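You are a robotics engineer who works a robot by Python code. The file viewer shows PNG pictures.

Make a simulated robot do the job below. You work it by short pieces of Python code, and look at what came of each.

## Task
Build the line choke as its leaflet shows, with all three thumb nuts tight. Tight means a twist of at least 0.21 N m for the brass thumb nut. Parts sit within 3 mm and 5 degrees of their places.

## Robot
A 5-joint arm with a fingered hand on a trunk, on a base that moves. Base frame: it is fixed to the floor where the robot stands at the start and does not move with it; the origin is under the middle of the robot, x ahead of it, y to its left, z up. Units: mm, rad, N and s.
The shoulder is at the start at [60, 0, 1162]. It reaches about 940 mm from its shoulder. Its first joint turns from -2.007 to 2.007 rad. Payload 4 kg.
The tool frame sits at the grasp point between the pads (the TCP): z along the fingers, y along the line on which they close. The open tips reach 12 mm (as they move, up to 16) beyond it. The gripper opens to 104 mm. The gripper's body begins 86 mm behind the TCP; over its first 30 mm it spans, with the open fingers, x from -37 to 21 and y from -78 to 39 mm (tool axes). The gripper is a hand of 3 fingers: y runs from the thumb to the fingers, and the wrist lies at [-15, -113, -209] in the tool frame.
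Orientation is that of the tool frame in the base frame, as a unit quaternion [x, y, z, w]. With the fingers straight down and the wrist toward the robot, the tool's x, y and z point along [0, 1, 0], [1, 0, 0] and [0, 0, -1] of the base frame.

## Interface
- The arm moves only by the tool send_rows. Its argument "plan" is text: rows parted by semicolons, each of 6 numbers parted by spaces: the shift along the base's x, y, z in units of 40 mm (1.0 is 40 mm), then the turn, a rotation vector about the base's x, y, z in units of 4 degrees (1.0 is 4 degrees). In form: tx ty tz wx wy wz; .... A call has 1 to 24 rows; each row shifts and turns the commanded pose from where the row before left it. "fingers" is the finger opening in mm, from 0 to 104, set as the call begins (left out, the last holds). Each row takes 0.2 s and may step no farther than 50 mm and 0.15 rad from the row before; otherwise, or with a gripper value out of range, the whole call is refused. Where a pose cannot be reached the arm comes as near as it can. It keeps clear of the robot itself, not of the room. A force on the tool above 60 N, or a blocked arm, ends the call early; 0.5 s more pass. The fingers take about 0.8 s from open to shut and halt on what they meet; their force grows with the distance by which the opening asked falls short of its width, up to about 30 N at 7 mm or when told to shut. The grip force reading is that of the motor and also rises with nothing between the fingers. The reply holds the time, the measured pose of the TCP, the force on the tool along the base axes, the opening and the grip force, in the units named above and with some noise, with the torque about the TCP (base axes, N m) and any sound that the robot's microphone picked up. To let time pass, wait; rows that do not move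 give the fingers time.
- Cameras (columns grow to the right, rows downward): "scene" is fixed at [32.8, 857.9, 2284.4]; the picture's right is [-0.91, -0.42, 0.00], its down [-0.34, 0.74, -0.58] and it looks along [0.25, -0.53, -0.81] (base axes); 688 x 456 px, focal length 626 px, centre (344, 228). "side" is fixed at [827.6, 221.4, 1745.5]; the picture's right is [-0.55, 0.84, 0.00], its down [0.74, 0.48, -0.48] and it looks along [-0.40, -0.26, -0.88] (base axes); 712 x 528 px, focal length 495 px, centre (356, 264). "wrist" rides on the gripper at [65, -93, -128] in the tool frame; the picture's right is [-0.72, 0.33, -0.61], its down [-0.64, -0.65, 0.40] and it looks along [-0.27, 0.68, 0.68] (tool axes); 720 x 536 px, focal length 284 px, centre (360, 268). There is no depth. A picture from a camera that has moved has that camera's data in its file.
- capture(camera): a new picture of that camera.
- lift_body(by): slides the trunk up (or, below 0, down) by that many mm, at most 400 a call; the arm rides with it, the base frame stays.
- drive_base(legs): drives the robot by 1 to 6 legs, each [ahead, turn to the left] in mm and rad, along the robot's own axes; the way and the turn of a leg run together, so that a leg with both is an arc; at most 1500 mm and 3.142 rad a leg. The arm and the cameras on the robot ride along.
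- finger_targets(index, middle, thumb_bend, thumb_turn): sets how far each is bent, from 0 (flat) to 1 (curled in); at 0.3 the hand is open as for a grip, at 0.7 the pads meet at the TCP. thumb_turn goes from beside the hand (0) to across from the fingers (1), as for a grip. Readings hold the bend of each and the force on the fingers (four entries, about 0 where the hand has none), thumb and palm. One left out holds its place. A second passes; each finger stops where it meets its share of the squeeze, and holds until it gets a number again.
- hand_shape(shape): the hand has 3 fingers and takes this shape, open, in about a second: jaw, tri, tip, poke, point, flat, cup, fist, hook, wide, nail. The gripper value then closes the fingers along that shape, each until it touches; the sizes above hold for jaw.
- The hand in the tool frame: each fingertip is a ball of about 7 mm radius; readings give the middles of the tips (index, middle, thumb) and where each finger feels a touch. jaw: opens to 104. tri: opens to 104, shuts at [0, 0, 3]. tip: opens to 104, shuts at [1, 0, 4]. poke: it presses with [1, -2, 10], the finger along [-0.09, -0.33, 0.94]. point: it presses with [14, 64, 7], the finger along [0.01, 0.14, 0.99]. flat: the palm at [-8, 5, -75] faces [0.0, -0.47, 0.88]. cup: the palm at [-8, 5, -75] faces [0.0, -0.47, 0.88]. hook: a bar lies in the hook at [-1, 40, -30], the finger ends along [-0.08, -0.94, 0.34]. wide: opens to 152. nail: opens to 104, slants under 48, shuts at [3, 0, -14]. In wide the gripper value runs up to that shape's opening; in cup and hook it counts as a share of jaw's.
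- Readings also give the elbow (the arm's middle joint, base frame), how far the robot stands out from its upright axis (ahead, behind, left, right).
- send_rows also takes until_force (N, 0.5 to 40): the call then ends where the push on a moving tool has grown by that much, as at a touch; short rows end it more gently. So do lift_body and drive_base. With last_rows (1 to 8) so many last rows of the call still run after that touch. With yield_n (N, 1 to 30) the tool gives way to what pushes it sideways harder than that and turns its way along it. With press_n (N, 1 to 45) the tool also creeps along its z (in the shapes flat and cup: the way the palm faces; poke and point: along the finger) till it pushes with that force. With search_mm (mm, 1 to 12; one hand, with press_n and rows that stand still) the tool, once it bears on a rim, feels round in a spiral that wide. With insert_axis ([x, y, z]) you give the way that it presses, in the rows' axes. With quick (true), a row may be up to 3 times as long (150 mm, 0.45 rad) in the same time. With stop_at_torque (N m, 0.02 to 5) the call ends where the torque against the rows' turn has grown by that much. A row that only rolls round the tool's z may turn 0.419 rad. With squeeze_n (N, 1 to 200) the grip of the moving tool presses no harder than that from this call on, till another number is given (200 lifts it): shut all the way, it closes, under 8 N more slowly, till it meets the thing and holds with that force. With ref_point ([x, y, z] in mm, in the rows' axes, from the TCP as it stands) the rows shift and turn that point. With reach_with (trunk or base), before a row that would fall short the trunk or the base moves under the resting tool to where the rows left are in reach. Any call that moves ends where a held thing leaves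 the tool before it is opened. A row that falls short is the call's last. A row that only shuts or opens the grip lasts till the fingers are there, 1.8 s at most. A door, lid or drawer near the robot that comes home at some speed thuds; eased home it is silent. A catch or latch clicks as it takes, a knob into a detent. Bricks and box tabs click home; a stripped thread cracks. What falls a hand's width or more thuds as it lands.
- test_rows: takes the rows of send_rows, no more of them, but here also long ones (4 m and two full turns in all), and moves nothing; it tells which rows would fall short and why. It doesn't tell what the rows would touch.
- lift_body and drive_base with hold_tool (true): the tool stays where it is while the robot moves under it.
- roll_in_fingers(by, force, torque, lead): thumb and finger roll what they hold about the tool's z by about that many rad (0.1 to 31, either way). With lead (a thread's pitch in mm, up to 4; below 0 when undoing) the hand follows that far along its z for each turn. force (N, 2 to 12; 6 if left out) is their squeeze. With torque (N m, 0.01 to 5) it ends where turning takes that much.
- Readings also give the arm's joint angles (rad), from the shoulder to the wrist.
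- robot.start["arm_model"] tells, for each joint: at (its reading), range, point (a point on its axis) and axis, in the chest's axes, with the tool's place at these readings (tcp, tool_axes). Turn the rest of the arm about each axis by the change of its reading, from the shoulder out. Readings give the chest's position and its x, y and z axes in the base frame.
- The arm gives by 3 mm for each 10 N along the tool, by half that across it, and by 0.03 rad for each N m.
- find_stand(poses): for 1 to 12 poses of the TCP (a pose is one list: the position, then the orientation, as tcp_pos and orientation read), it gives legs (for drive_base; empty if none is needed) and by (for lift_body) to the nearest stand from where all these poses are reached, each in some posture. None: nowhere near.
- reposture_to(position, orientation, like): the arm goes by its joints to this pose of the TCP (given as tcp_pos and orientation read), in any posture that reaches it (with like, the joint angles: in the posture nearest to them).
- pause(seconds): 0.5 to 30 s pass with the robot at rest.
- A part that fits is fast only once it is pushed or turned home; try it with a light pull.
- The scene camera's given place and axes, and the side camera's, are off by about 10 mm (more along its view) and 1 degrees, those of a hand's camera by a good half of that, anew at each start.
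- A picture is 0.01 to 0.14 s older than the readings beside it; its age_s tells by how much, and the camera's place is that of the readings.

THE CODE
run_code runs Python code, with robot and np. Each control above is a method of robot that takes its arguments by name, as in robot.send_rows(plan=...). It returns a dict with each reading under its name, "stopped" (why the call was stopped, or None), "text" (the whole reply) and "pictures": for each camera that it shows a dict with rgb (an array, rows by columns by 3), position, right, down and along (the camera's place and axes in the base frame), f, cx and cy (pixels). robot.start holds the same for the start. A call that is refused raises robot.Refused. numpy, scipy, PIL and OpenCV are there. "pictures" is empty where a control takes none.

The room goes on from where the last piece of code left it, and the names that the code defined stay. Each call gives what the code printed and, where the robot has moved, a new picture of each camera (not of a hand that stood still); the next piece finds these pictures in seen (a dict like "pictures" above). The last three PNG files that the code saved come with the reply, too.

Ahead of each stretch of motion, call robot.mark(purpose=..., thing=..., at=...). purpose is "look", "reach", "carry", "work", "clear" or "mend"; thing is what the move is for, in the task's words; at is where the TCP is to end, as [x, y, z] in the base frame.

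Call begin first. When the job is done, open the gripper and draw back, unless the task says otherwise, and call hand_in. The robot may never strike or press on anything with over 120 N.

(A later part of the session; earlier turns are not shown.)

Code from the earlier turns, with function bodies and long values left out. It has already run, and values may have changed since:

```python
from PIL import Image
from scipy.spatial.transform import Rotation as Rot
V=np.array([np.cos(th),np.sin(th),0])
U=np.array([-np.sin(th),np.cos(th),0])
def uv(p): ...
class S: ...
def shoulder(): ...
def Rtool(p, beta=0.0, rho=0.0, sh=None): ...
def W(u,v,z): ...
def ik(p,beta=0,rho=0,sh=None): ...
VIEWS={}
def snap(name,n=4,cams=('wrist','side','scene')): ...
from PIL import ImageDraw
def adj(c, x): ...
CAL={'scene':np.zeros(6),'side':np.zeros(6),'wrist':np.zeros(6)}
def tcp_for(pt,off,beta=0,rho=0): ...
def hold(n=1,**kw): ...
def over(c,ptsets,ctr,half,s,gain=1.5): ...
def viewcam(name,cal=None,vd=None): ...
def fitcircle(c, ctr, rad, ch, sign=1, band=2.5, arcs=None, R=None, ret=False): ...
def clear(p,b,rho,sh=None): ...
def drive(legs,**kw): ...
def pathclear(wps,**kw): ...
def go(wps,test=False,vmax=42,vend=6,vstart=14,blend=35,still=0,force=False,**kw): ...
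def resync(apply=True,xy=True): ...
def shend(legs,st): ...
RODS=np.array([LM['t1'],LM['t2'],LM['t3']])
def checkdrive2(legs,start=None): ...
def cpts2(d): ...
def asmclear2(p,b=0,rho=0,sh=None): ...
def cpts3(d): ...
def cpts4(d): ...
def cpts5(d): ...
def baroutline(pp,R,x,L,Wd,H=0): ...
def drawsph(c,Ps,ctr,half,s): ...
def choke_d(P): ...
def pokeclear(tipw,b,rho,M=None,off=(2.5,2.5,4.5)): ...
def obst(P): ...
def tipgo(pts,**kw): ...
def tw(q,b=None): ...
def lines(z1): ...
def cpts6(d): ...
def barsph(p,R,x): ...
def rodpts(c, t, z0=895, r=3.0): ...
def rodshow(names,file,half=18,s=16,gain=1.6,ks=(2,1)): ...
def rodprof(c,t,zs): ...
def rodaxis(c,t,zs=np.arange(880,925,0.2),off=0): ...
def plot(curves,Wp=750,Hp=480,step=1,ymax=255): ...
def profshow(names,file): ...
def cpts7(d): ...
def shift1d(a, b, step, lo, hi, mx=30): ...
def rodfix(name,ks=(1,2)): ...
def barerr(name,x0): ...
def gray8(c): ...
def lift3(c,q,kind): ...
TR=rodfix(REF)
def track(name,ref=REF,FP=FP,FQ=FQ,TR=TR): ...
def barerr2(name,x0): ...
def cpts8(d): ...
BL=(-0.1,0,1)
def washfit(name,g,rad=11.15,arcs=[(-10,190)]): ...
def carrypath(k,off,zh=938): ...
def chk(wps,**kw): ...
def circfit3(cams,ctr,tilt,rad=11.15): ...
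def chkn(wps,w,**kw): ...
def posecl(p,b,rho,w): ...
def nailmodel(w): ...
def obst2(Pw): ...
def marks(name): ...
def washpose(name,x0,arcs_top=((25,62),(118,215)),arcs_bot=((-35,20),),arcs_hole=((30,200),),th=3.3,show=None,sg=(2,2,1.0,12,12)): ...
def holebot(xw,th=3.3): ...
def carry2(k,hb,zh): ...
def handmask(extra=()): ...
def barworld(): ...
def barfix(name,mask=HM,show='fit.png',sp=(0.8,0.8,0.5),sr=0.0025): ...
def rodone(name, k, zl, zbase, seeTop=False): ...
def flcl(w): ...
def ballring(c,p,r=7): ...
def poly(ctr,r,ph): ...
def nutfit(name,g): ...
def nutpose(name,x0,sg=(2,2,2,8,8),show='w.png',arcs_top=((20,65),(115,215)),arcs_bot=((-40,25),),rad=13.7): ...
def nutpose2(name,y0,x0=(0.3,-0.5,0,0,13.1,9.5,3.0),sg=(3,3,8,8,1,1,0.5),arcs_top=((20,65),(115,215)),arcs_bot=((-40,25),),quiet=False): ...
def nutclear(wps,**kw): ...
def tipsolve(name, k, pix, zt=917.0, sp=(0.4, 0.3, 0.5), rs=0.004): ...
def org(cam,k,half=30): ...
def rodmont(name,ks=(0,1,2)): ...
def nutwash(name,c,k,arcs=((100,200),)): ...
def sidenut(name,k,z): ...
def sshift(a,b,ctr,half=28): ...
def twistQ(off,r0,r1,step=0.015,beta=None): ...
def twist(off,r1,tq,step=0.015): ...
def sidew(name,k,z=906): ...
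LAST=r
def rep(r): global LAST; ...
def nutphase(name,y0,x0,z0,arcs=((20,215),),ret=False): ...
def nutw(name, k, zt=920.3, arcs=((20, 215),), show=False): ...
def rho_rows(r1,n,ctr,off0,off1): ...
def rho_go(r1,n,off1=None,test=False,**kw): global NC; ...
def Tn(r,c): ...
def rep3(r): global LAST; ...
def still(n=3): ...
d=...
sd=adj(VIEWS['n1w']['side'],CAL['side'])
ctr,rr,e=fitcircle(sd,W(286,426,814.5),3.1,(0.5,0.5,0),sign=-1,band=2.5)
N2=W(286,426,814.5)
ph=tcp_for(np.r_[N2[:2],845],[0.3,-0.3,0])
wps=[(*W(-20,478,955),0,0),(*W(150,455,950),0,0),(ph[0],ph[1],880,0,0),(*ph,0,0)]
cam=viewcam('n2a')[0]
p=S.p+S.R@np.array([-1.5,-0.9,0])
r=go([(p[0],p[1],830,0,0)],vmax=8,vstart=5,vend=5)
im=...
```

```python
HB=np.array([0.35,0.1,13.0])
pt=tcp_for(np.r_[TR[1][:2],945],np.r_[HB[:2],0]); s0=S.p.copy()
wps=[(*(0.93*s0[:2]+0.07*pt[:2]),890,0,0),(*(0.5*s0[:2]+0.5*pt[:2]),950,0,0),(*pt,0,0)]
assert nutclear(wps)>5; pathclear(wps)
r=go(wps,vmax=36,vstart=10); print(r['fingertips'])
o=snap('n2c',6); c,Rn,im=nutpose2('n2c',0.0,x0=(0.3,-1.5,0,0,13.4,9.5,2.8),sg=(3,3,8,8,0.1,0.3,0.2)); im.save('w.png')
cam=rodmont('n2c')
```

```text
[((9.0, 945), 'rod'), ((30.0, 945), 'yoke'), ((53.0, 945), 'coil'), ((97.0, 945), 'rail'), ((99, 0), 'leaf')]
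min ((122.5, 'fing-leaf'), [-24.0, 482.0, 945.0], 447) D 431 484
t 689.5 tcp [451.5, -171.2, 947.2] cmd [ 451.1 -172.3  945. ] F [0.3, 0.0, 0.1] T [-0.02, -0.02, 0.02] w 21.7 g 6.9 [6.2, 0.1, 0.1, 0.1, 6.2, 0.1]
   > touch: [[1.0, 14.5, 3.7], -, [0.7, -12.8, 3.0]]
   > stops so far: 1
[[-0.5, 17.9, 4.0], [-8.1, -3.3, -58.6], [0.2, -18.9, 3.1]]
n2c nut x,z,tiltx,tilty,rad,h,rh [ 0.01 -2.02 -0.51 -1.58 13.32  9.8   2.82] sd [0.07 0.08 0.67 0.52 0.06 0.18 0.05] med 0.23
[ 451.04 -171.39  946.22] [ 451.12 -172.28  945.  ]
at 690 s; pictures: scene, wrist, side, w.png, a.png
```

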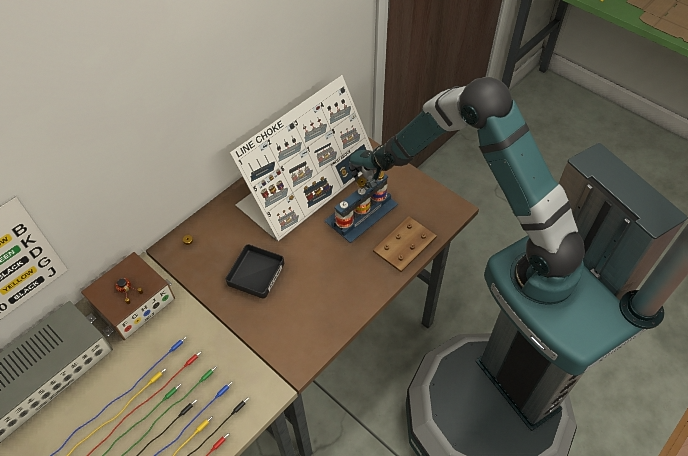

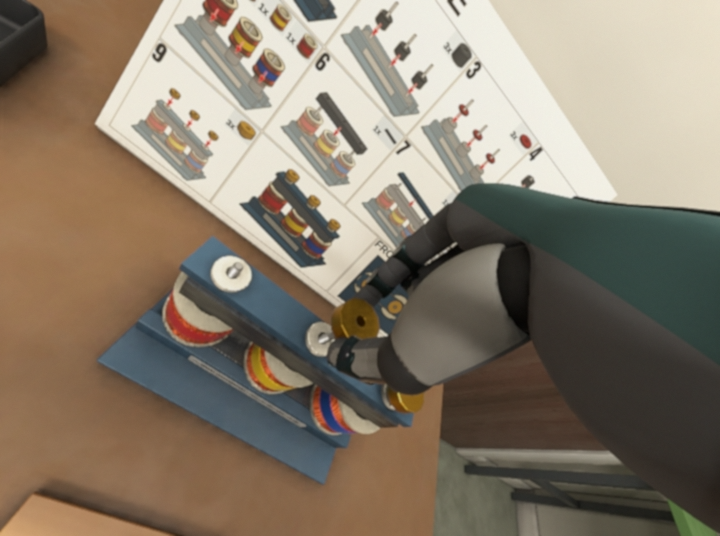

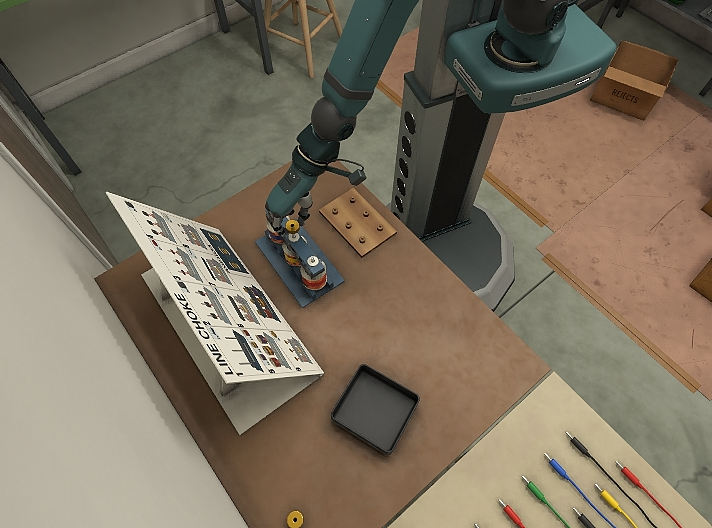

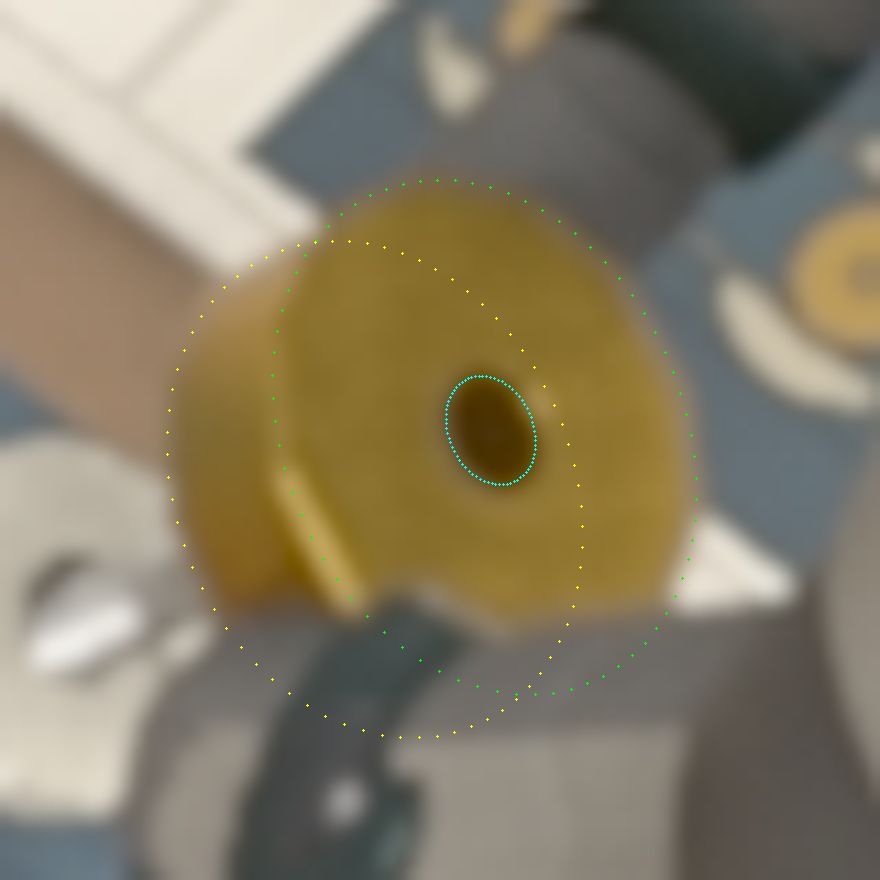

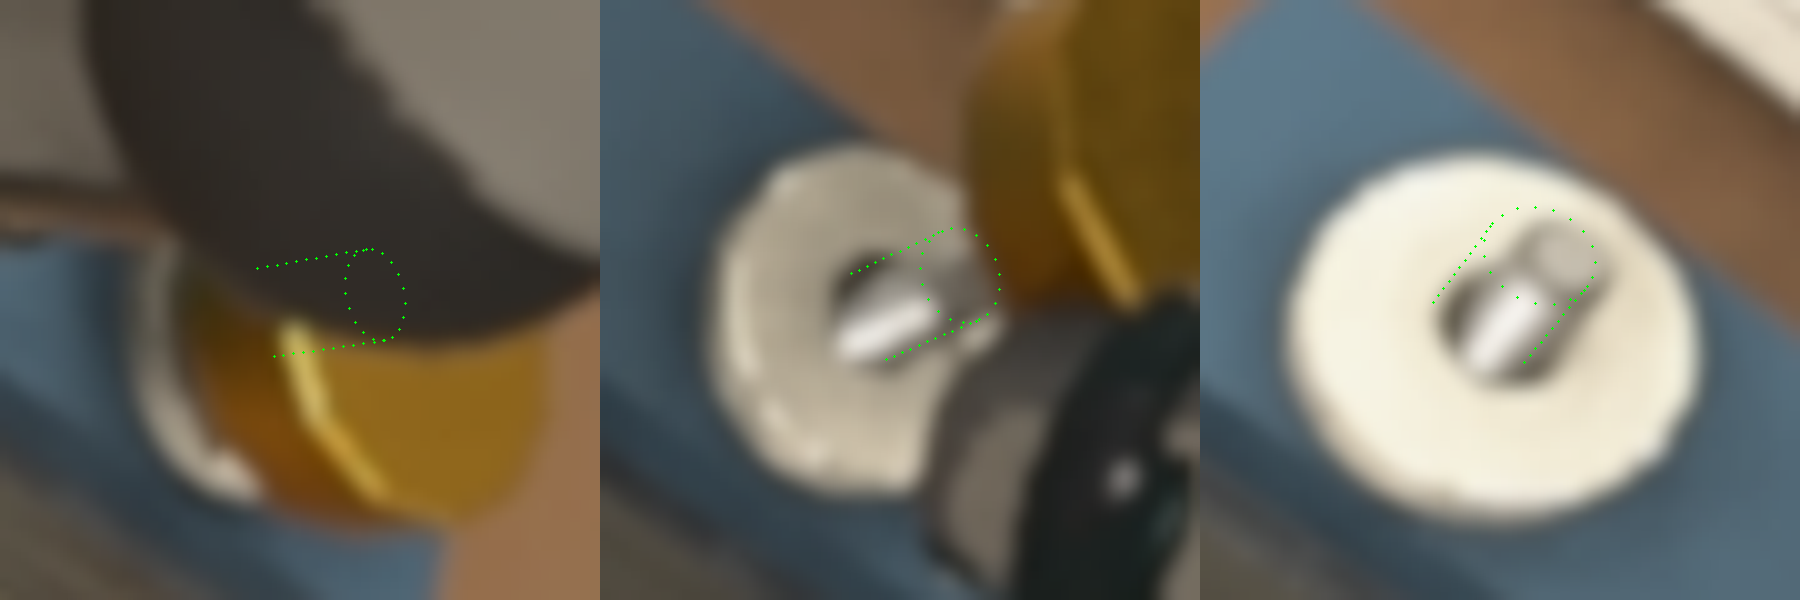

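```python
pix={1:org(cam,1)+[37.2,28.3],2:org(cam,2)+[36.3,25.5]}
t=tipsolve('n2c',1,pix,sp=(0.4,0.5,0.3))
# same picture geometry as for nut 1: compare the rod's bright stripe and the washer directly
def crop(name,ctr=(325,338),h=22,s=20):
    I=np.clip(VIEWS[name]['wrist']['rgb'],0,255).astype(np.uint8); im=Image.fromarray(I).crop((ctr[0]-h,ctr[1]-h,ctr[0]+h,ctr[1]+h)).resize((2*h*s,2*h*s),Image.BICUBIC); d=ImageDraw.Draw(im)
    for i in range(0,2*h,4):
        for j in range(0,2*h,4): d.ellipse([i*s-2,j*s-2,i*s+2,j*s+2],fill=(0,255,0))
    return im
M=Image.new('RGB',(1760,880)); M.paste(crop('n1b'),(0,0)); M.paste(crop('n2c'),(880,0)); M.save('a.png')
```

```text
n2c shift [-0.07 -0.98  0.23] rot [ 0. -0. -0.] res [ 0.6 -0.9 -0.5  0.4] sd [0.38 0.23 0.6 ] tip in tool [-1.29  0.65 28.99]
at 690 s; pictures: a.png
```

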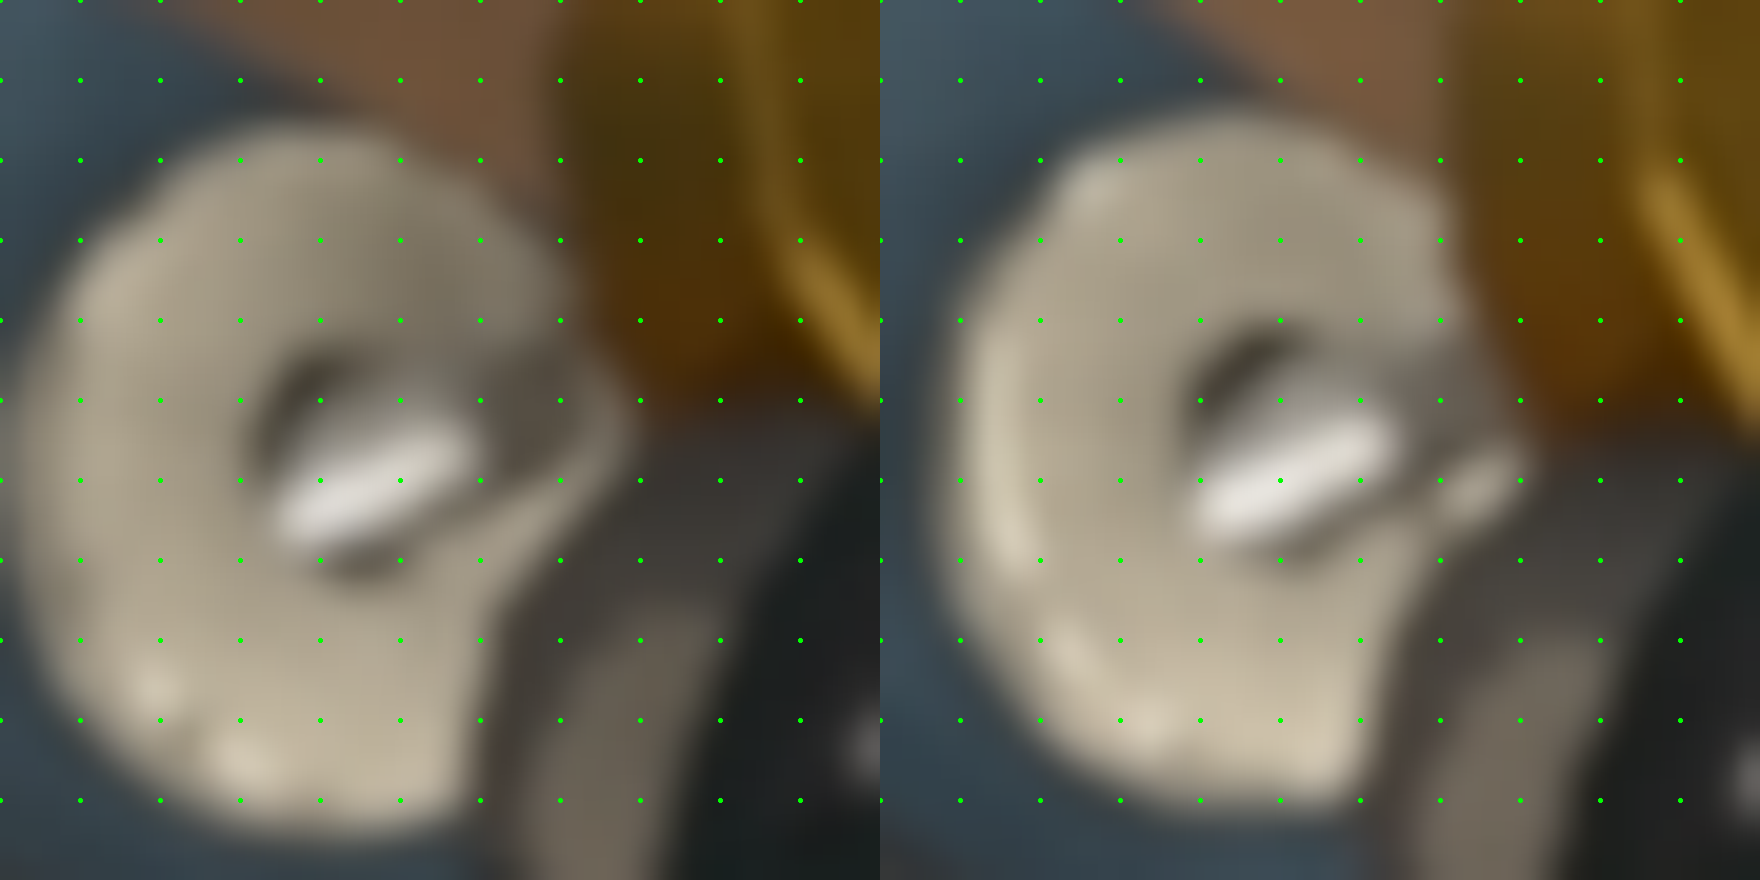

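```python
p=S.p+S.R@np.array([-0.8,0.5,0])+[0,0,-13.0]
r=go([(*p,0,0)],vmax=7,vstart=5,vend=3); print(r['fingertips'])
o=snap('n2d',6); c,Rn,im=nutpose2('n2d',0.0,x0=(0.3,-1.5,0,0,13.4,9.5,2.8),sg=(3,3,8,8,0.1,0.3,0.2)); im.save('w.png')
cam=rodmont('n2d')
def wfit(name,k,arcs):
    cam,pp,Rr=viewcam(name); ctr,rr,e=fitcircle(cam,np.r_[TR[k][:2],906],11.15,BL,arcs=arcs); print(name,k,uv(ctr-np.r_[TR[k][:2],906]).round(2),round(rr,2),round(e,2),'tool',(Rr.T@(ctr-pp)).round(2)); return Rr.T@(ctr-pp)
for nm in ('n2c','n2d'): wfit(nm,2,[(-10,190)]); wfit(nm,1,[(110,230)])
```

```text
t 690.4 tcp [450.5, -171.6, 931.5] cmd [ 451.3 -173.2  932. ] F [-0.1, 0.4, 0.0] T [-0.01, 0.01, 0.01] w 21.7 g 6.8 [6.2, 0.1, 0.0, 0.0, 6.3, 0.0]
   > touch: [[0.0, 14.4, 4.4], -, [-0.5, -12.2, 3.0]]
   > stops so far: 1
[[-0.5, 17.9, 4.0], [-8.1, -3.3, -58.6], [0.2, -18.9, 3.1]]
n2d nut x,z,tiltx,tilty,rad,h,rh [-0.12 -1.83 -0.85 -1.6  13.38  9.58  2.84] sd [0.06 0.09 0.76 0.56 0.06 0.16 0.05] med 0.24
[ 451.15 -172.31  931.54] [ 451.27 -173.21  932.  ]
n2c 2 [-1.04  1.28  0.  ] 11.07 0.05 tool [68.9  -0.68 40.14]
n2c 1 [-0.54  0.13  0.  ] 11.49 0.09 tool [-0.93  0.43 40.22]
n2d 2 [-0.92  1.38  0.  ] 11.02 0.04 tool [69.85 -1.04 25.37]
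n2d 1 [-1.82 -0.41  0.  ] 13.22 0.36 tool [-1.42 -0.36 25.54]
at 690 s; pictures: scene, wrist, side, w.png, a.png
```

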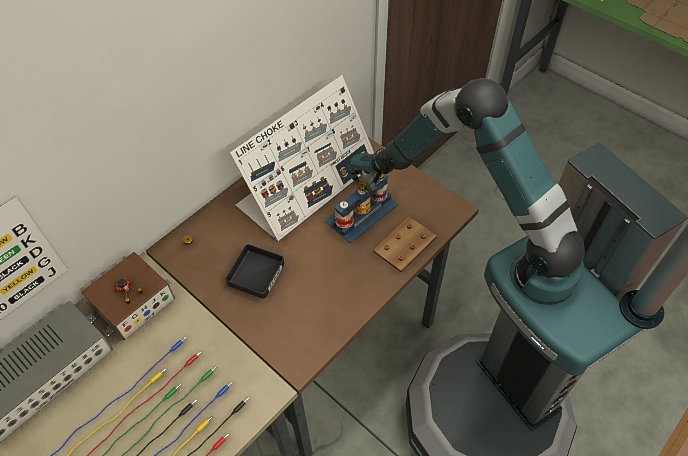

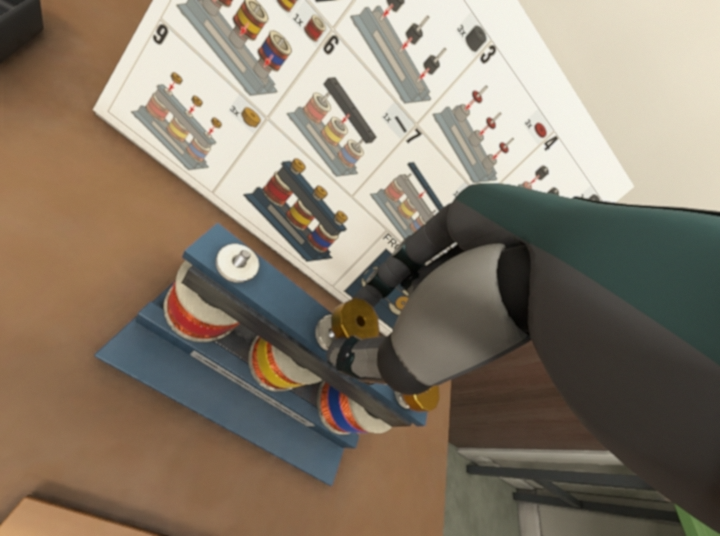

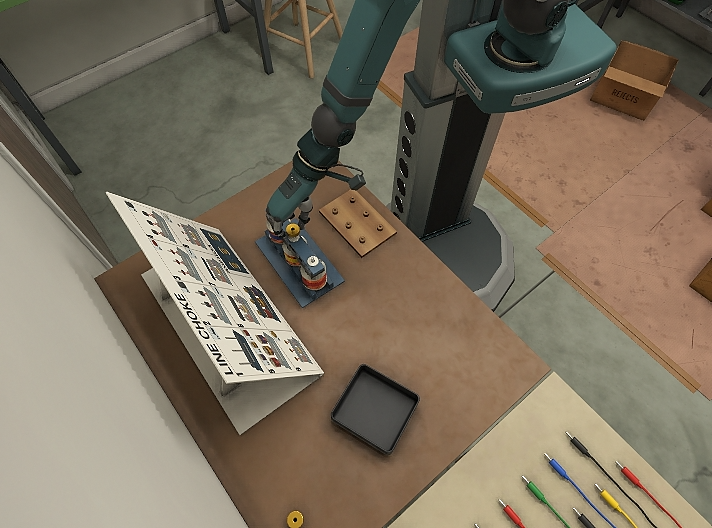

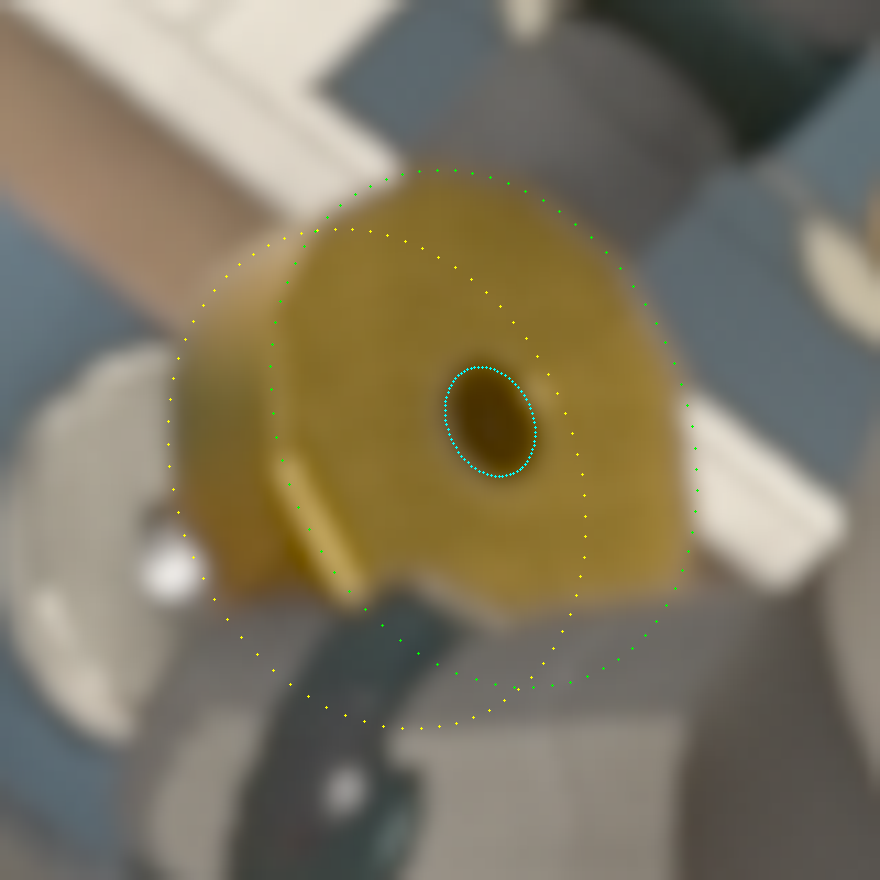

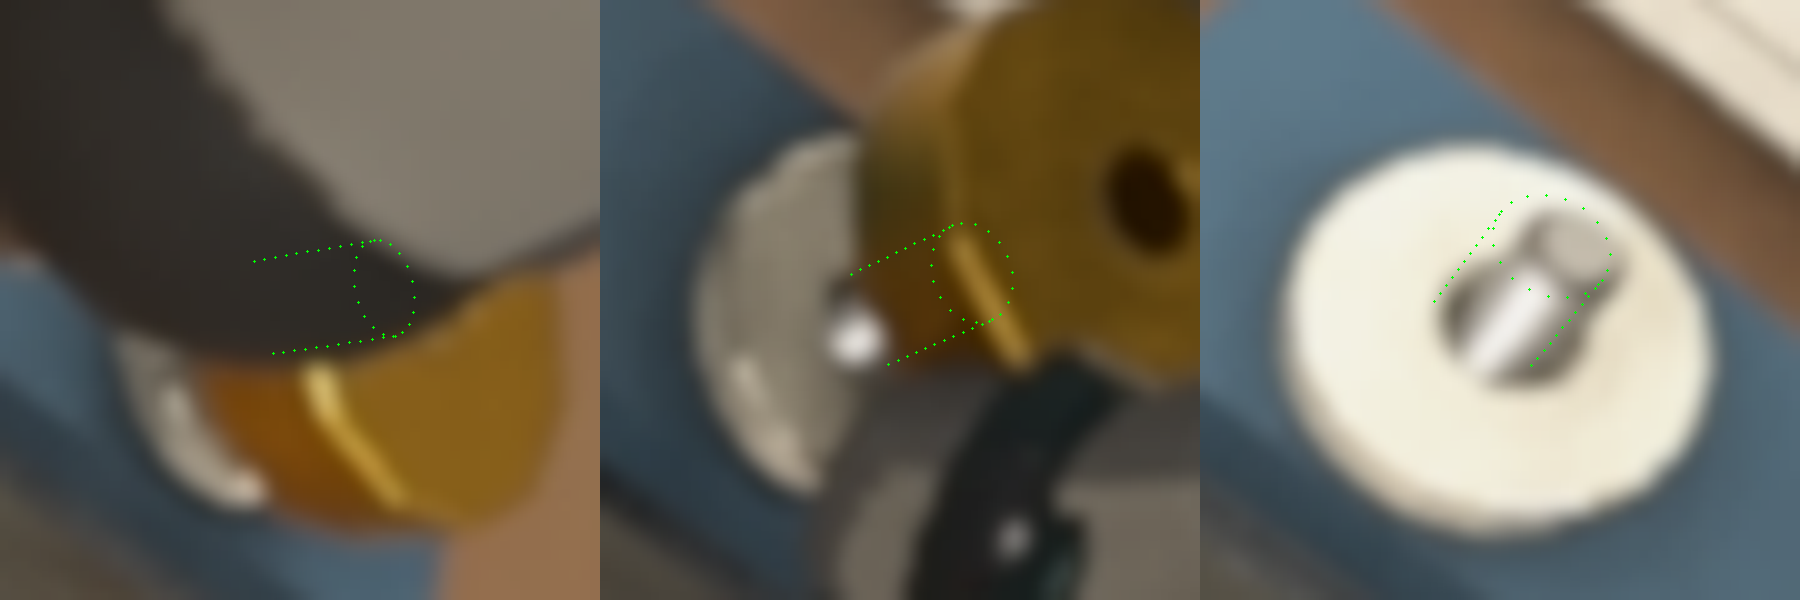

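```python
p=S.p+S.R@np.array([-0.1,0.2,0])+[0,0,-3.2]
r=go([(*p,0,0)],vmax=2,vstart=2,vend=2); print(r['fingertips'])
if r['ft_force'][2]<2.5:
    p=S.p+[0,0,-4.8]; r=go([(*p,0,0)],vmax=2,vstart=2,vend=2); print(r['fingertips'])
o=snap('n2e',6); c,Rn,im=nutpose2('n2e',0.0,arcs_top=((20,55),(135,200)),x0=(0.0,-0.5,0,0,13.4,9.5,2.8),sg=(3,3,4,4,0.1,0.3,0.2)); im.save('w.png')
wfit('n2e',2,[(-10,190)])
```

```text
t 691.2 tcp [451.7, -172.7, 928.4] cmd [ 451.4 -173.4  928.8] F [-0.1, -0.1, -0.3] T [0.03, -0.01, 0.05] w 21.7 g 6.6 [6.2, 0.0, 0.1, 0.0, 6.1, 0.1]
   > touch: [[-0.4, 14.0, 4.4], -, [-0.9, -12.4, 3.1]]
   > stops so far: 1
[[-0.5, 17.9, 4.0], [-8.1, -3.3, -58.6], [0.2, -18.9, 3.1]]
t 692.1 tcp [452.4, -172.4, 922.9] cmd [ 451.4 -173.4  924. ] F [0.2, 1.9, -0.7] T [-0.01, 0.05, 0.02] w 21.6 g 7.1 [6.3, 0.0, 0.0, 0.1, 6.4, 0.0]
   > touch: [[0.3, 13.7, 3.4], -, [-0.4, -12.7, 3.0]]
   > stops so far: 1
[[-0.5, 17.9, 4.0], [-8.1, -3.3, -58.6], [0.2, -18.9, 3.1]]
n2e nut x,z,tiltx,tilty,rad,h,rh [ 0.47 -1.93 -0.46 -3.06 13.29  9.82  2.78] sd [0.07 0.09 1.2  0.57 0.07 0.21 0.06] med 0.27
n2e 2 [-0.48  1.63  0.  ] 11.05 0.05 tool [70.46 -1.03 17.28]
at 692 s; pictures: scene, wrist, side, w.png
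```

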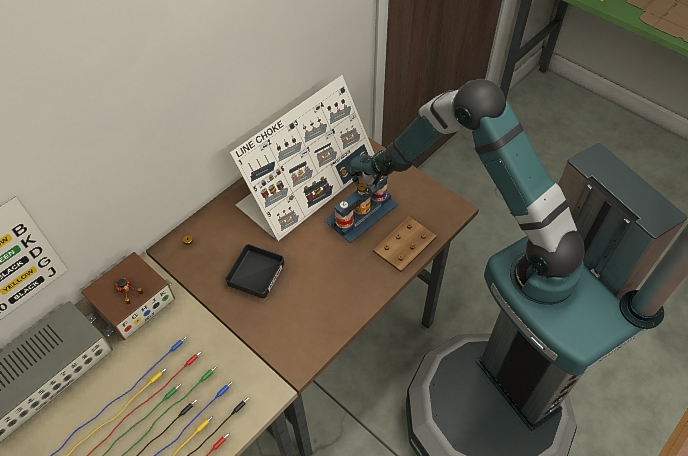

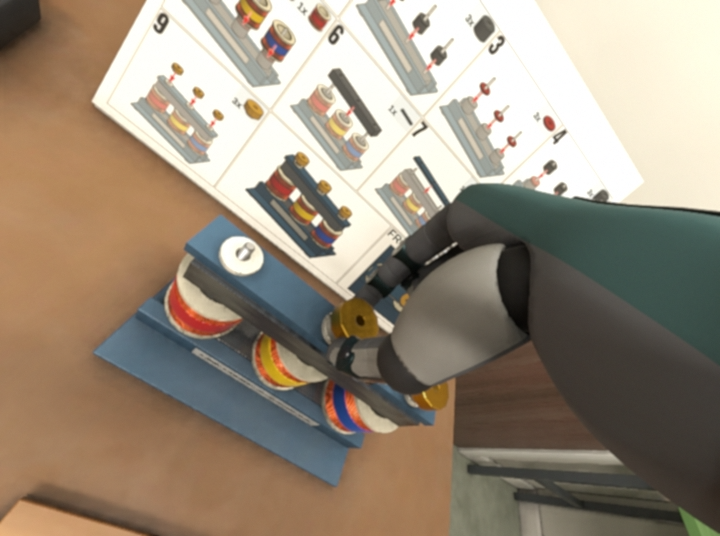

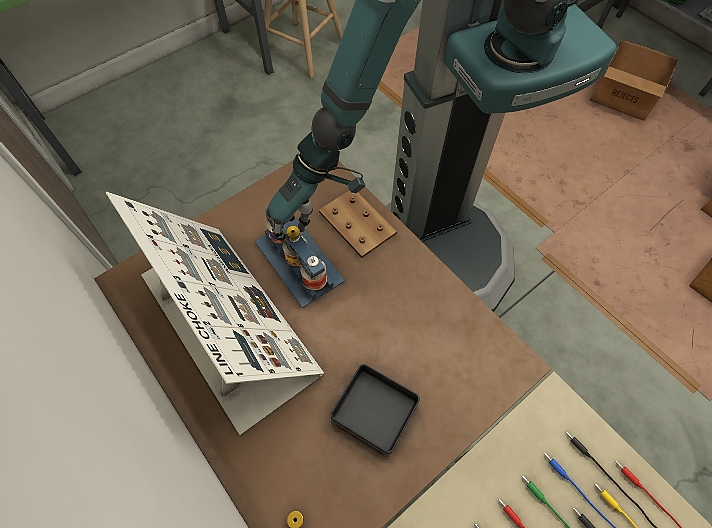

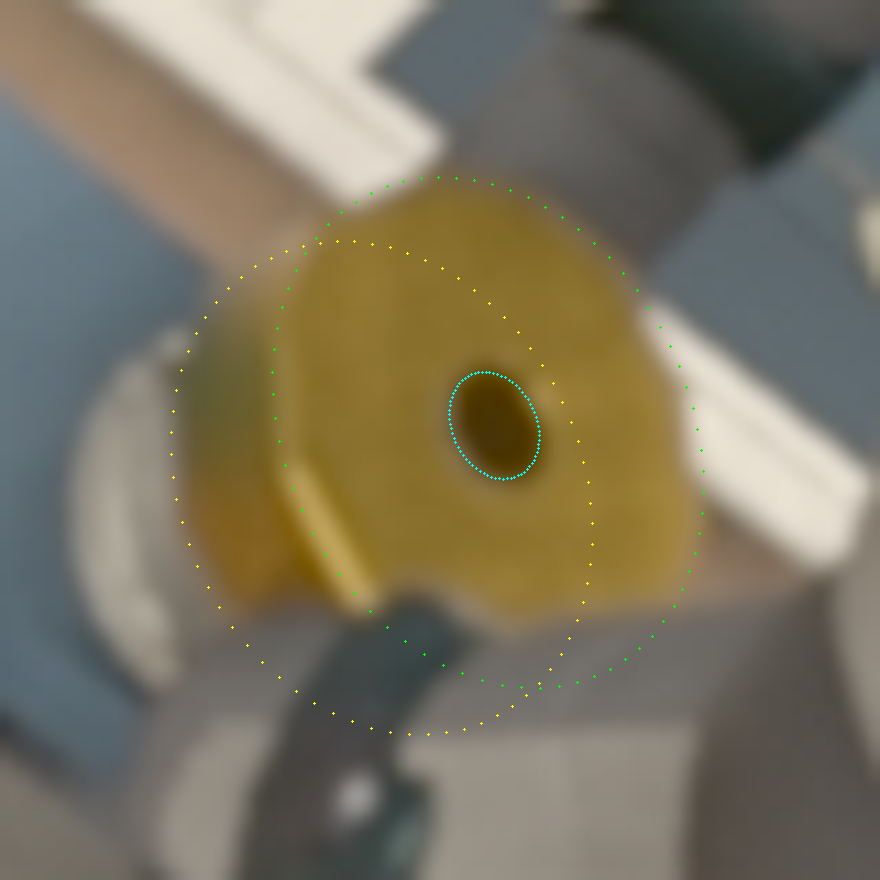

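```python
robot.mark(purpose='work',thing='brass thumb nut',at=[float(v) for v in np.r_[S.p[:2],919]])
r=robot.roll_in_fingers(by=19,force=7,torque=0.06,lead=1.0); print(r['text']); LAST=r
resync()
o=snap('n2f',6); c,Rn,im=nutpose2('n2f',0.0,arcs_top=((20,55),(135,200)),x0=(0.0,-0.5,0,0,13.4,9.5,2.8),sg=(3,3,0.5,0.5,0.1,0.3,0.2)); im.save('w.png')
wfit('n2f',2,[(-10,190)])
```

```text
time_s: 745.6
tcp_pos: [450.8, -172.6, 920.9]
orientation: [0.831, 0.556, 0.001, 0.005]
ft_force: [0.5, -0.1, -0.5]
ft_torque: [0.01, 0.04, 0.03]
width: 32.6
gripper_force: 0.0
shape: tip
bend: [0.57, 0.96, 0.57, 1.0]
finger forces: [0.0, 0.0, 0.1, 0.0, 0.1, 0.0]
fingertips: [[0.0, 22.4, 4.6], [-8.2, -3.4, -52.0], [-1.6, -24.0, 2.5]]
joint angles: [1.384, 0.723, 0.0, 1.962, 0.0, -0.201, -0.009]
elbow: [162.8, -68.2, 1432.8]
trunk travel left (down, up): [-714.0, 276.0]
robot x, y, heading: [-101.3, -14.3, 0.985]
stands out: [286.0, 286.0, 326.0, 592.0]
chest position: [-102.8, -18.5, 1201.6]
chest axes: [[0.5541, 0.8325, 0.0], [-0.8325, 0.5541, 0.0001], [0.0001, -0.0001, 1.0]]
stops so far: 1
fingers rolled: 18.605
strokes: 27
stopped: the twist at the wrist rose to the torque asked for
cmd offset [ 0.4   1.29 -2.19]
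n2f nut x,z,tiltx,tilty,rad,h,rh [ 0.66  0.17 -0.13 -2.89 13.46 10.03  2.78] sd [0.07 0.09 0.47 0.46 0.05 0.21 0.06] med 0.26
n2f 2 [-0.13  0.61  0.  ] 10.96 0.07 tool [70.67 -1.55 14.6 ]
at 746 s; pictures: scene, wrist, side, w.png
```

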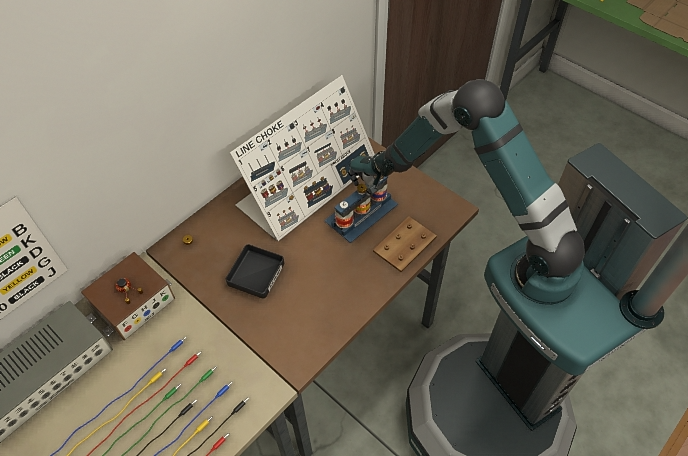

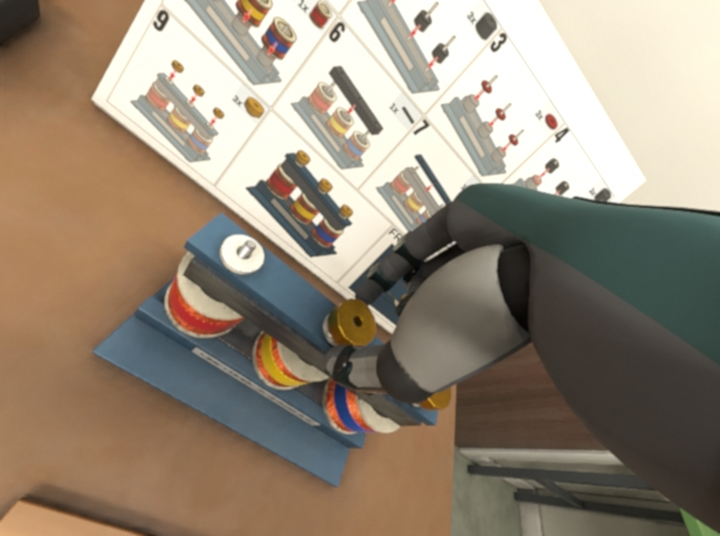

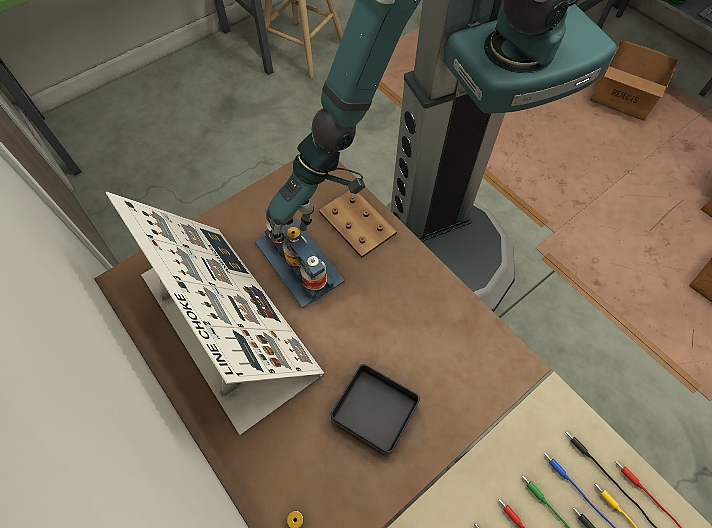

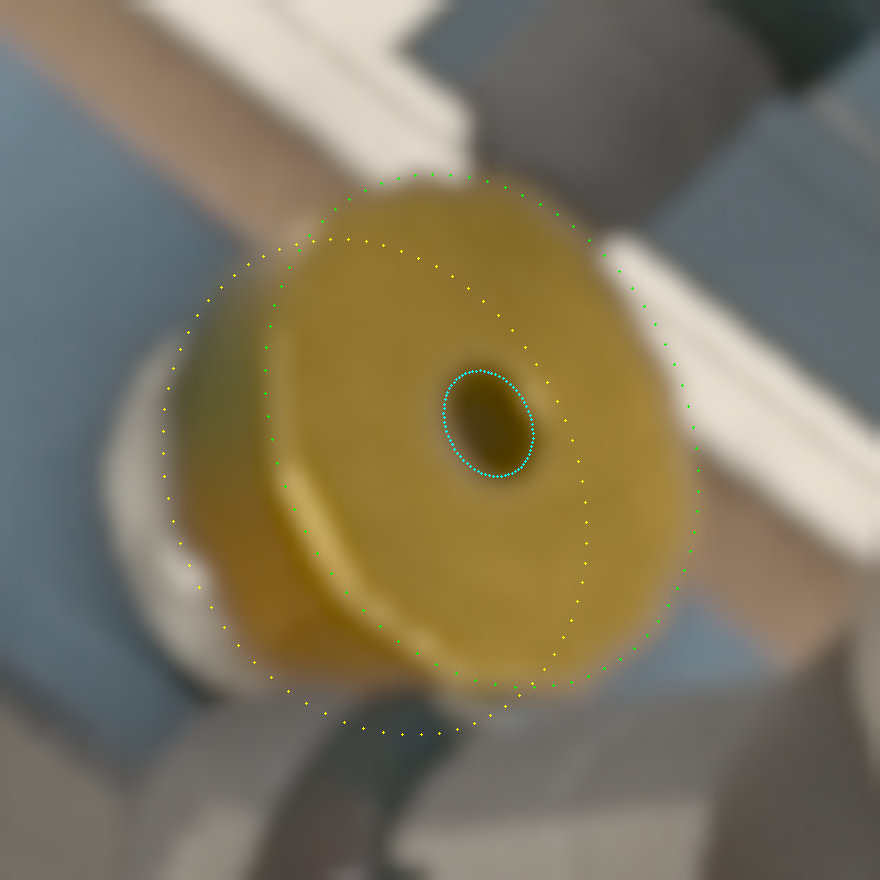

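```python
sd=adj(o['side'],CAL['side']); sc=adj(o['scene'],CAL['scene'])
N3=W(387.2,784.2,814.5)
M=Image.new('RGB',(1800,900)); M.paste(over(sd,[N3[None]],N3,75,6,1.2),(0,0)); M.paste(over(sc,[N3[None],np.array([W(u,850,800) for u in range(200,500,20)])],N3,75,6,1.2),(900,0)); M.save('a.png')
```

```text
at 746 s; pictures: a.png
```

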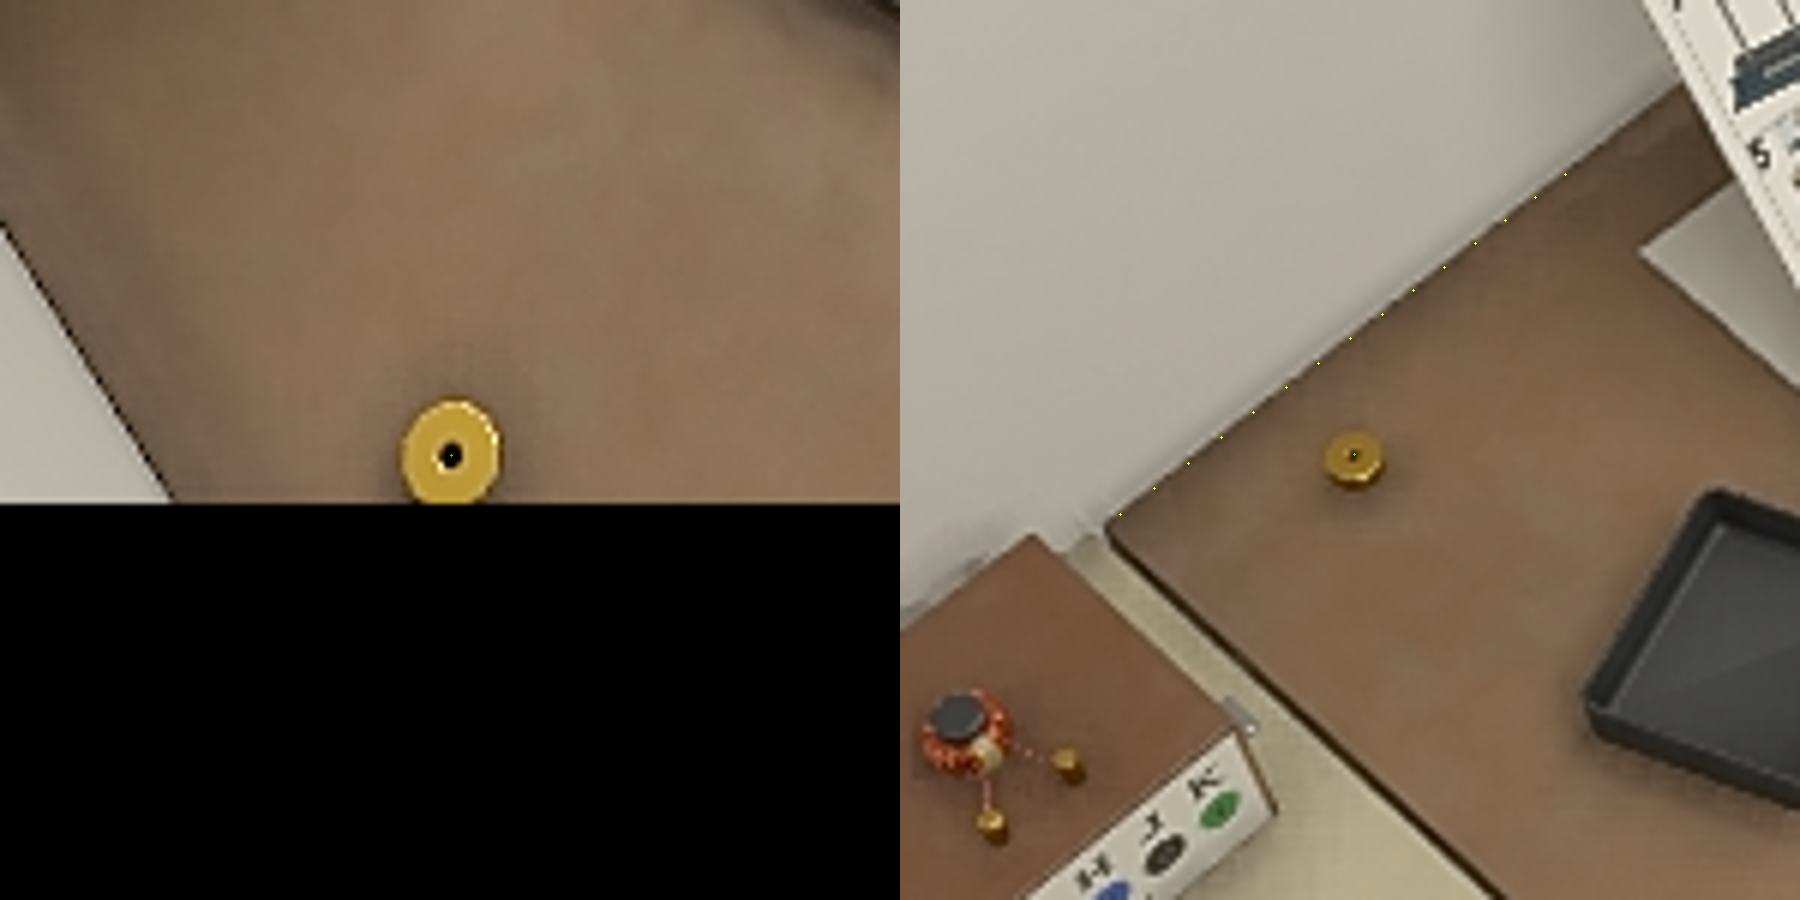

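```python
print(uv(shoulder()),LAST['stands out'])
for legs in ([[220,0.35]],[[260,0.35]],[[220,-0.35]],[[260,-0.35]],[[280,-0.3]],[[300,-0.2]],[[320,0.0]],[[260,-0.5]]):
    print(legs,end=' '); P=checkdrive2(legs); s=shend(legs,LAST['robot x, y, heading']); sh=W(s[0],s[1],shoulder()[2])
    k=ik(np.r_[N3[:2],813],0,0,sh); print('    R',np.hypot(*(N3-sh)[:2]).round(),None if k is None else (round(k['D']),k['q'].round(2)), clear(np.r_[N3[:2],813],0,0,sh))
print([(j['range']) for j in robot.start['arm_model']['joints']] if 'joints' in robot.start['arm_model'] else robot.start['arm_model'])
```

```text
[   9.26  -75.15 1200.9 ] [286.0, 286.0, 326.0, 592.0]
[[220, 0.35]] end [173. -71.] h -4.6 sh [233. -76.] wheel-R 94.0 wheel-L 159.0 wheel-wall 578.0 round-R 144.0 round-wall 622.0
    R 874.0 None [(-99, 'reach')]
[[260, 0.35]] end [212. -67.] h -4.6 sh [272. -72.] wheel-R 94.0 wheel-L 120.0 wheel-wall 574.0 round-R 144.0 round-wall 618.0
    R 864.0 None [(-99, 'reach')]
[[220, -0.35]] end [153.   2.] h 35.5 sh [201.  37.] wheel-R 97.0 wheel-L 404.0 wheel-wall 519.0 round-R 144.0 round-wall 551.0
    R 770.0 (680, array([1.49, 0.67, 0.33])) [(12.7, 'fing-wall'), (32.4, 'palm-wall'), (97.2, 'roll-wall')]
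[[260, -0.35]] end [188.  19.] h 35.5 sh [237.  54.] wheel-R 97.0 wheel-L 368.0 wheel-wall 502.0 round-R 144.0 round-wall 534.0
    R 745.0 (656, array([1.38, 0.91, 0.2 ])) [(13.1, 'fing-wall'), (33.1, 'palm-wall'), (98.3, 'roll-wall')]
[[280, -0.3]] end [210.  22.] h 32.7 sh [260.  54.] wheel-R 97.0 wheel-L 330.0 wheel-wall 494.0 round-R 144.0 round-wall 531.0
    R 741.0 (652, array([1.37, 0.94, 0.19])) [(13.5, 'fing-wall'), (33.7, 'palm-wall'), (99.1, 'roll-wall')]
[[300, -0.2]] end [234.  16.] h 26.9 sh [288.  44.] wheel-R 96.0 wheel-L 273.0 wheel-wall 491.0 round-R 144.0 round-wall 537.0
    R 747.0 (658, array([1.39, 0.89, 0.21])) [(13.9, 'fing-wall'), (34.4, 'palm-wall'), (100.0, 'roll-wall')]
[[320, 0.0]] end [263.  -7.] h 15.5 sh [321.   9.] wheel-R 95.0 wheel-L 177.0 wheel-wall 507.0 round-R 144.0 round-wall 560.0
    R 778.0 (688, array([1.55, 0.56, 0.39])) [(14.7, 'fing-wall'), (35.4, 'palm-wall'), (101.0, 'roll-wall')]
[[260, -0.5]] end [178.  36.] h 44.1 sh [221.  78.] wheel-R 97.0 wheel-L 424.0 wheel-wall 506.0 round-R 144.0 round-wall 517.0
    R 726.0 (638, array([1.32, 1.05, 0.13])) [(12.9, 'fing-wall'), (32.7, 'palm-wall'), (97.6, 'roll-wall')]
{'at': [1.20882, 0.56863, 0.0, 1.69978, 0.0, 0.22759, -0.00716], 'range': [[-1.95477, 1.95477], [-0.31416, 2.70526], [0.0, 0.0], [0.03491, 2.56563], [0.0, 0.0], [-2.00713, 2.00713], [-3.00197, 3.00197]], 'point': [[60.0, 0.1, -99.9], [60.0, 0.1, 0.1], [79.4, -51.2, 85.9], [135.8, -200.2, 265.9], [175.1, -304.0, 221.7], [240.6, -476.9, 66.8], [255.5, -516.3, 10.9]], 'axis': [[0.0, -0.0001, -1.0], [0.9352, 0.3541, 0.0], [0.0, 0.0, 0.0], [0.9352, 0.3541, 0.0], [0.0, 0.0, 0.0], [0.9352, 0.3541, 0.0], [0.2131, -0.5629, -0.7986]], 'slides': [False, False, False, False, False, False, False], 'tcp': [294.6, -577.7, -142.5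], 'tool_axes': [[0.9331, 0.3595, -0.0044], [0.3595, -0.9332, 0.0], [-0.0041, -0.0016, -1.0]]}
at 746 s; pictures: none, as the robot has not moved
```

```python
s0=S.p.copy(); pa=W(300,385,950)
wps=[(s0[0],s0[1],955,0,0),(*W(130,440,962),0,0),(*pa,0,0)]
print(nutclear(wps,blend=14)); pathclear(wps,blend=14); go(wps,test=True,blend=14)
robot.mark(purpose='clear',thing='brass thumb nut',at=[float(v) for v in np.r_[s0[:2],955]])
robot.mark(purpose='reach',thing='brass thumb nut',at=[float(v) for v in np.r_[N3[:2],813]])
r=go(wps,blend=14,fingers=40,vstart=8,vmax=40)
r=drive([[260,-0.35]]); resync()
print(uv(S.p),uv(shoulder()))
ph=tcp_for(np.r_[N3[:2],845],[0.3,-0.3,0]); wps=[(*(ph+[0,0,30]-12*V),0,0),(*ph,0,0)]
pathclear(wps,blend=25); go(wps,test=True,blend=25)
```

```text
[((-10.2, 926), 'rod'), ((10.8, 926), 'yoke'), ((33.8, 926), 'coil'), ((77.8, 926), 'rail'), ((99, 0), 'leaf')]
-10.2
min ((112.8, 'fing-leaf'), [-23.0, 483.0, 927.0], 450) D 415 450
12 rows ok
t 748.8 tcp [458.5, 166.3, 951.4] cmd [459.2 165.5 950. ] F [1.1, 0.7, -0.3] T [0.0, 0.01, 0.01] w 39.9 g 0.1 [0.1, 0.0, 0.0, 0.0, 0.0, 0.1]
   > stops so far: 1
base [77.4, 170.3, 0.628] [185.92  20.66] chest [  76.9  169.1 1201.6] 36.16512462435475
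t 751.3 tcp [667.6, 147.3, 950.7] cmd [666.7 147.6 950.7] F [-0.5, -0.1, -0.3] T [0.0, 0.02, 0.0] w 39.9 g 0.0 [0.0, 0.1, 0.0, 0.1, 0.0, 0.0]
   > stops so far: 1
cmd offset [-0.03  0.79  0.93]
[348.19 587.53 951.63] [ 233.33   55.6  1201.6 ]
min ((12.7, 'fing-wall'), [387.0, 785.0, 845.0], 648) D 437 648
9 rows ok
at 751 s; pictures: scene, wrist, side
```

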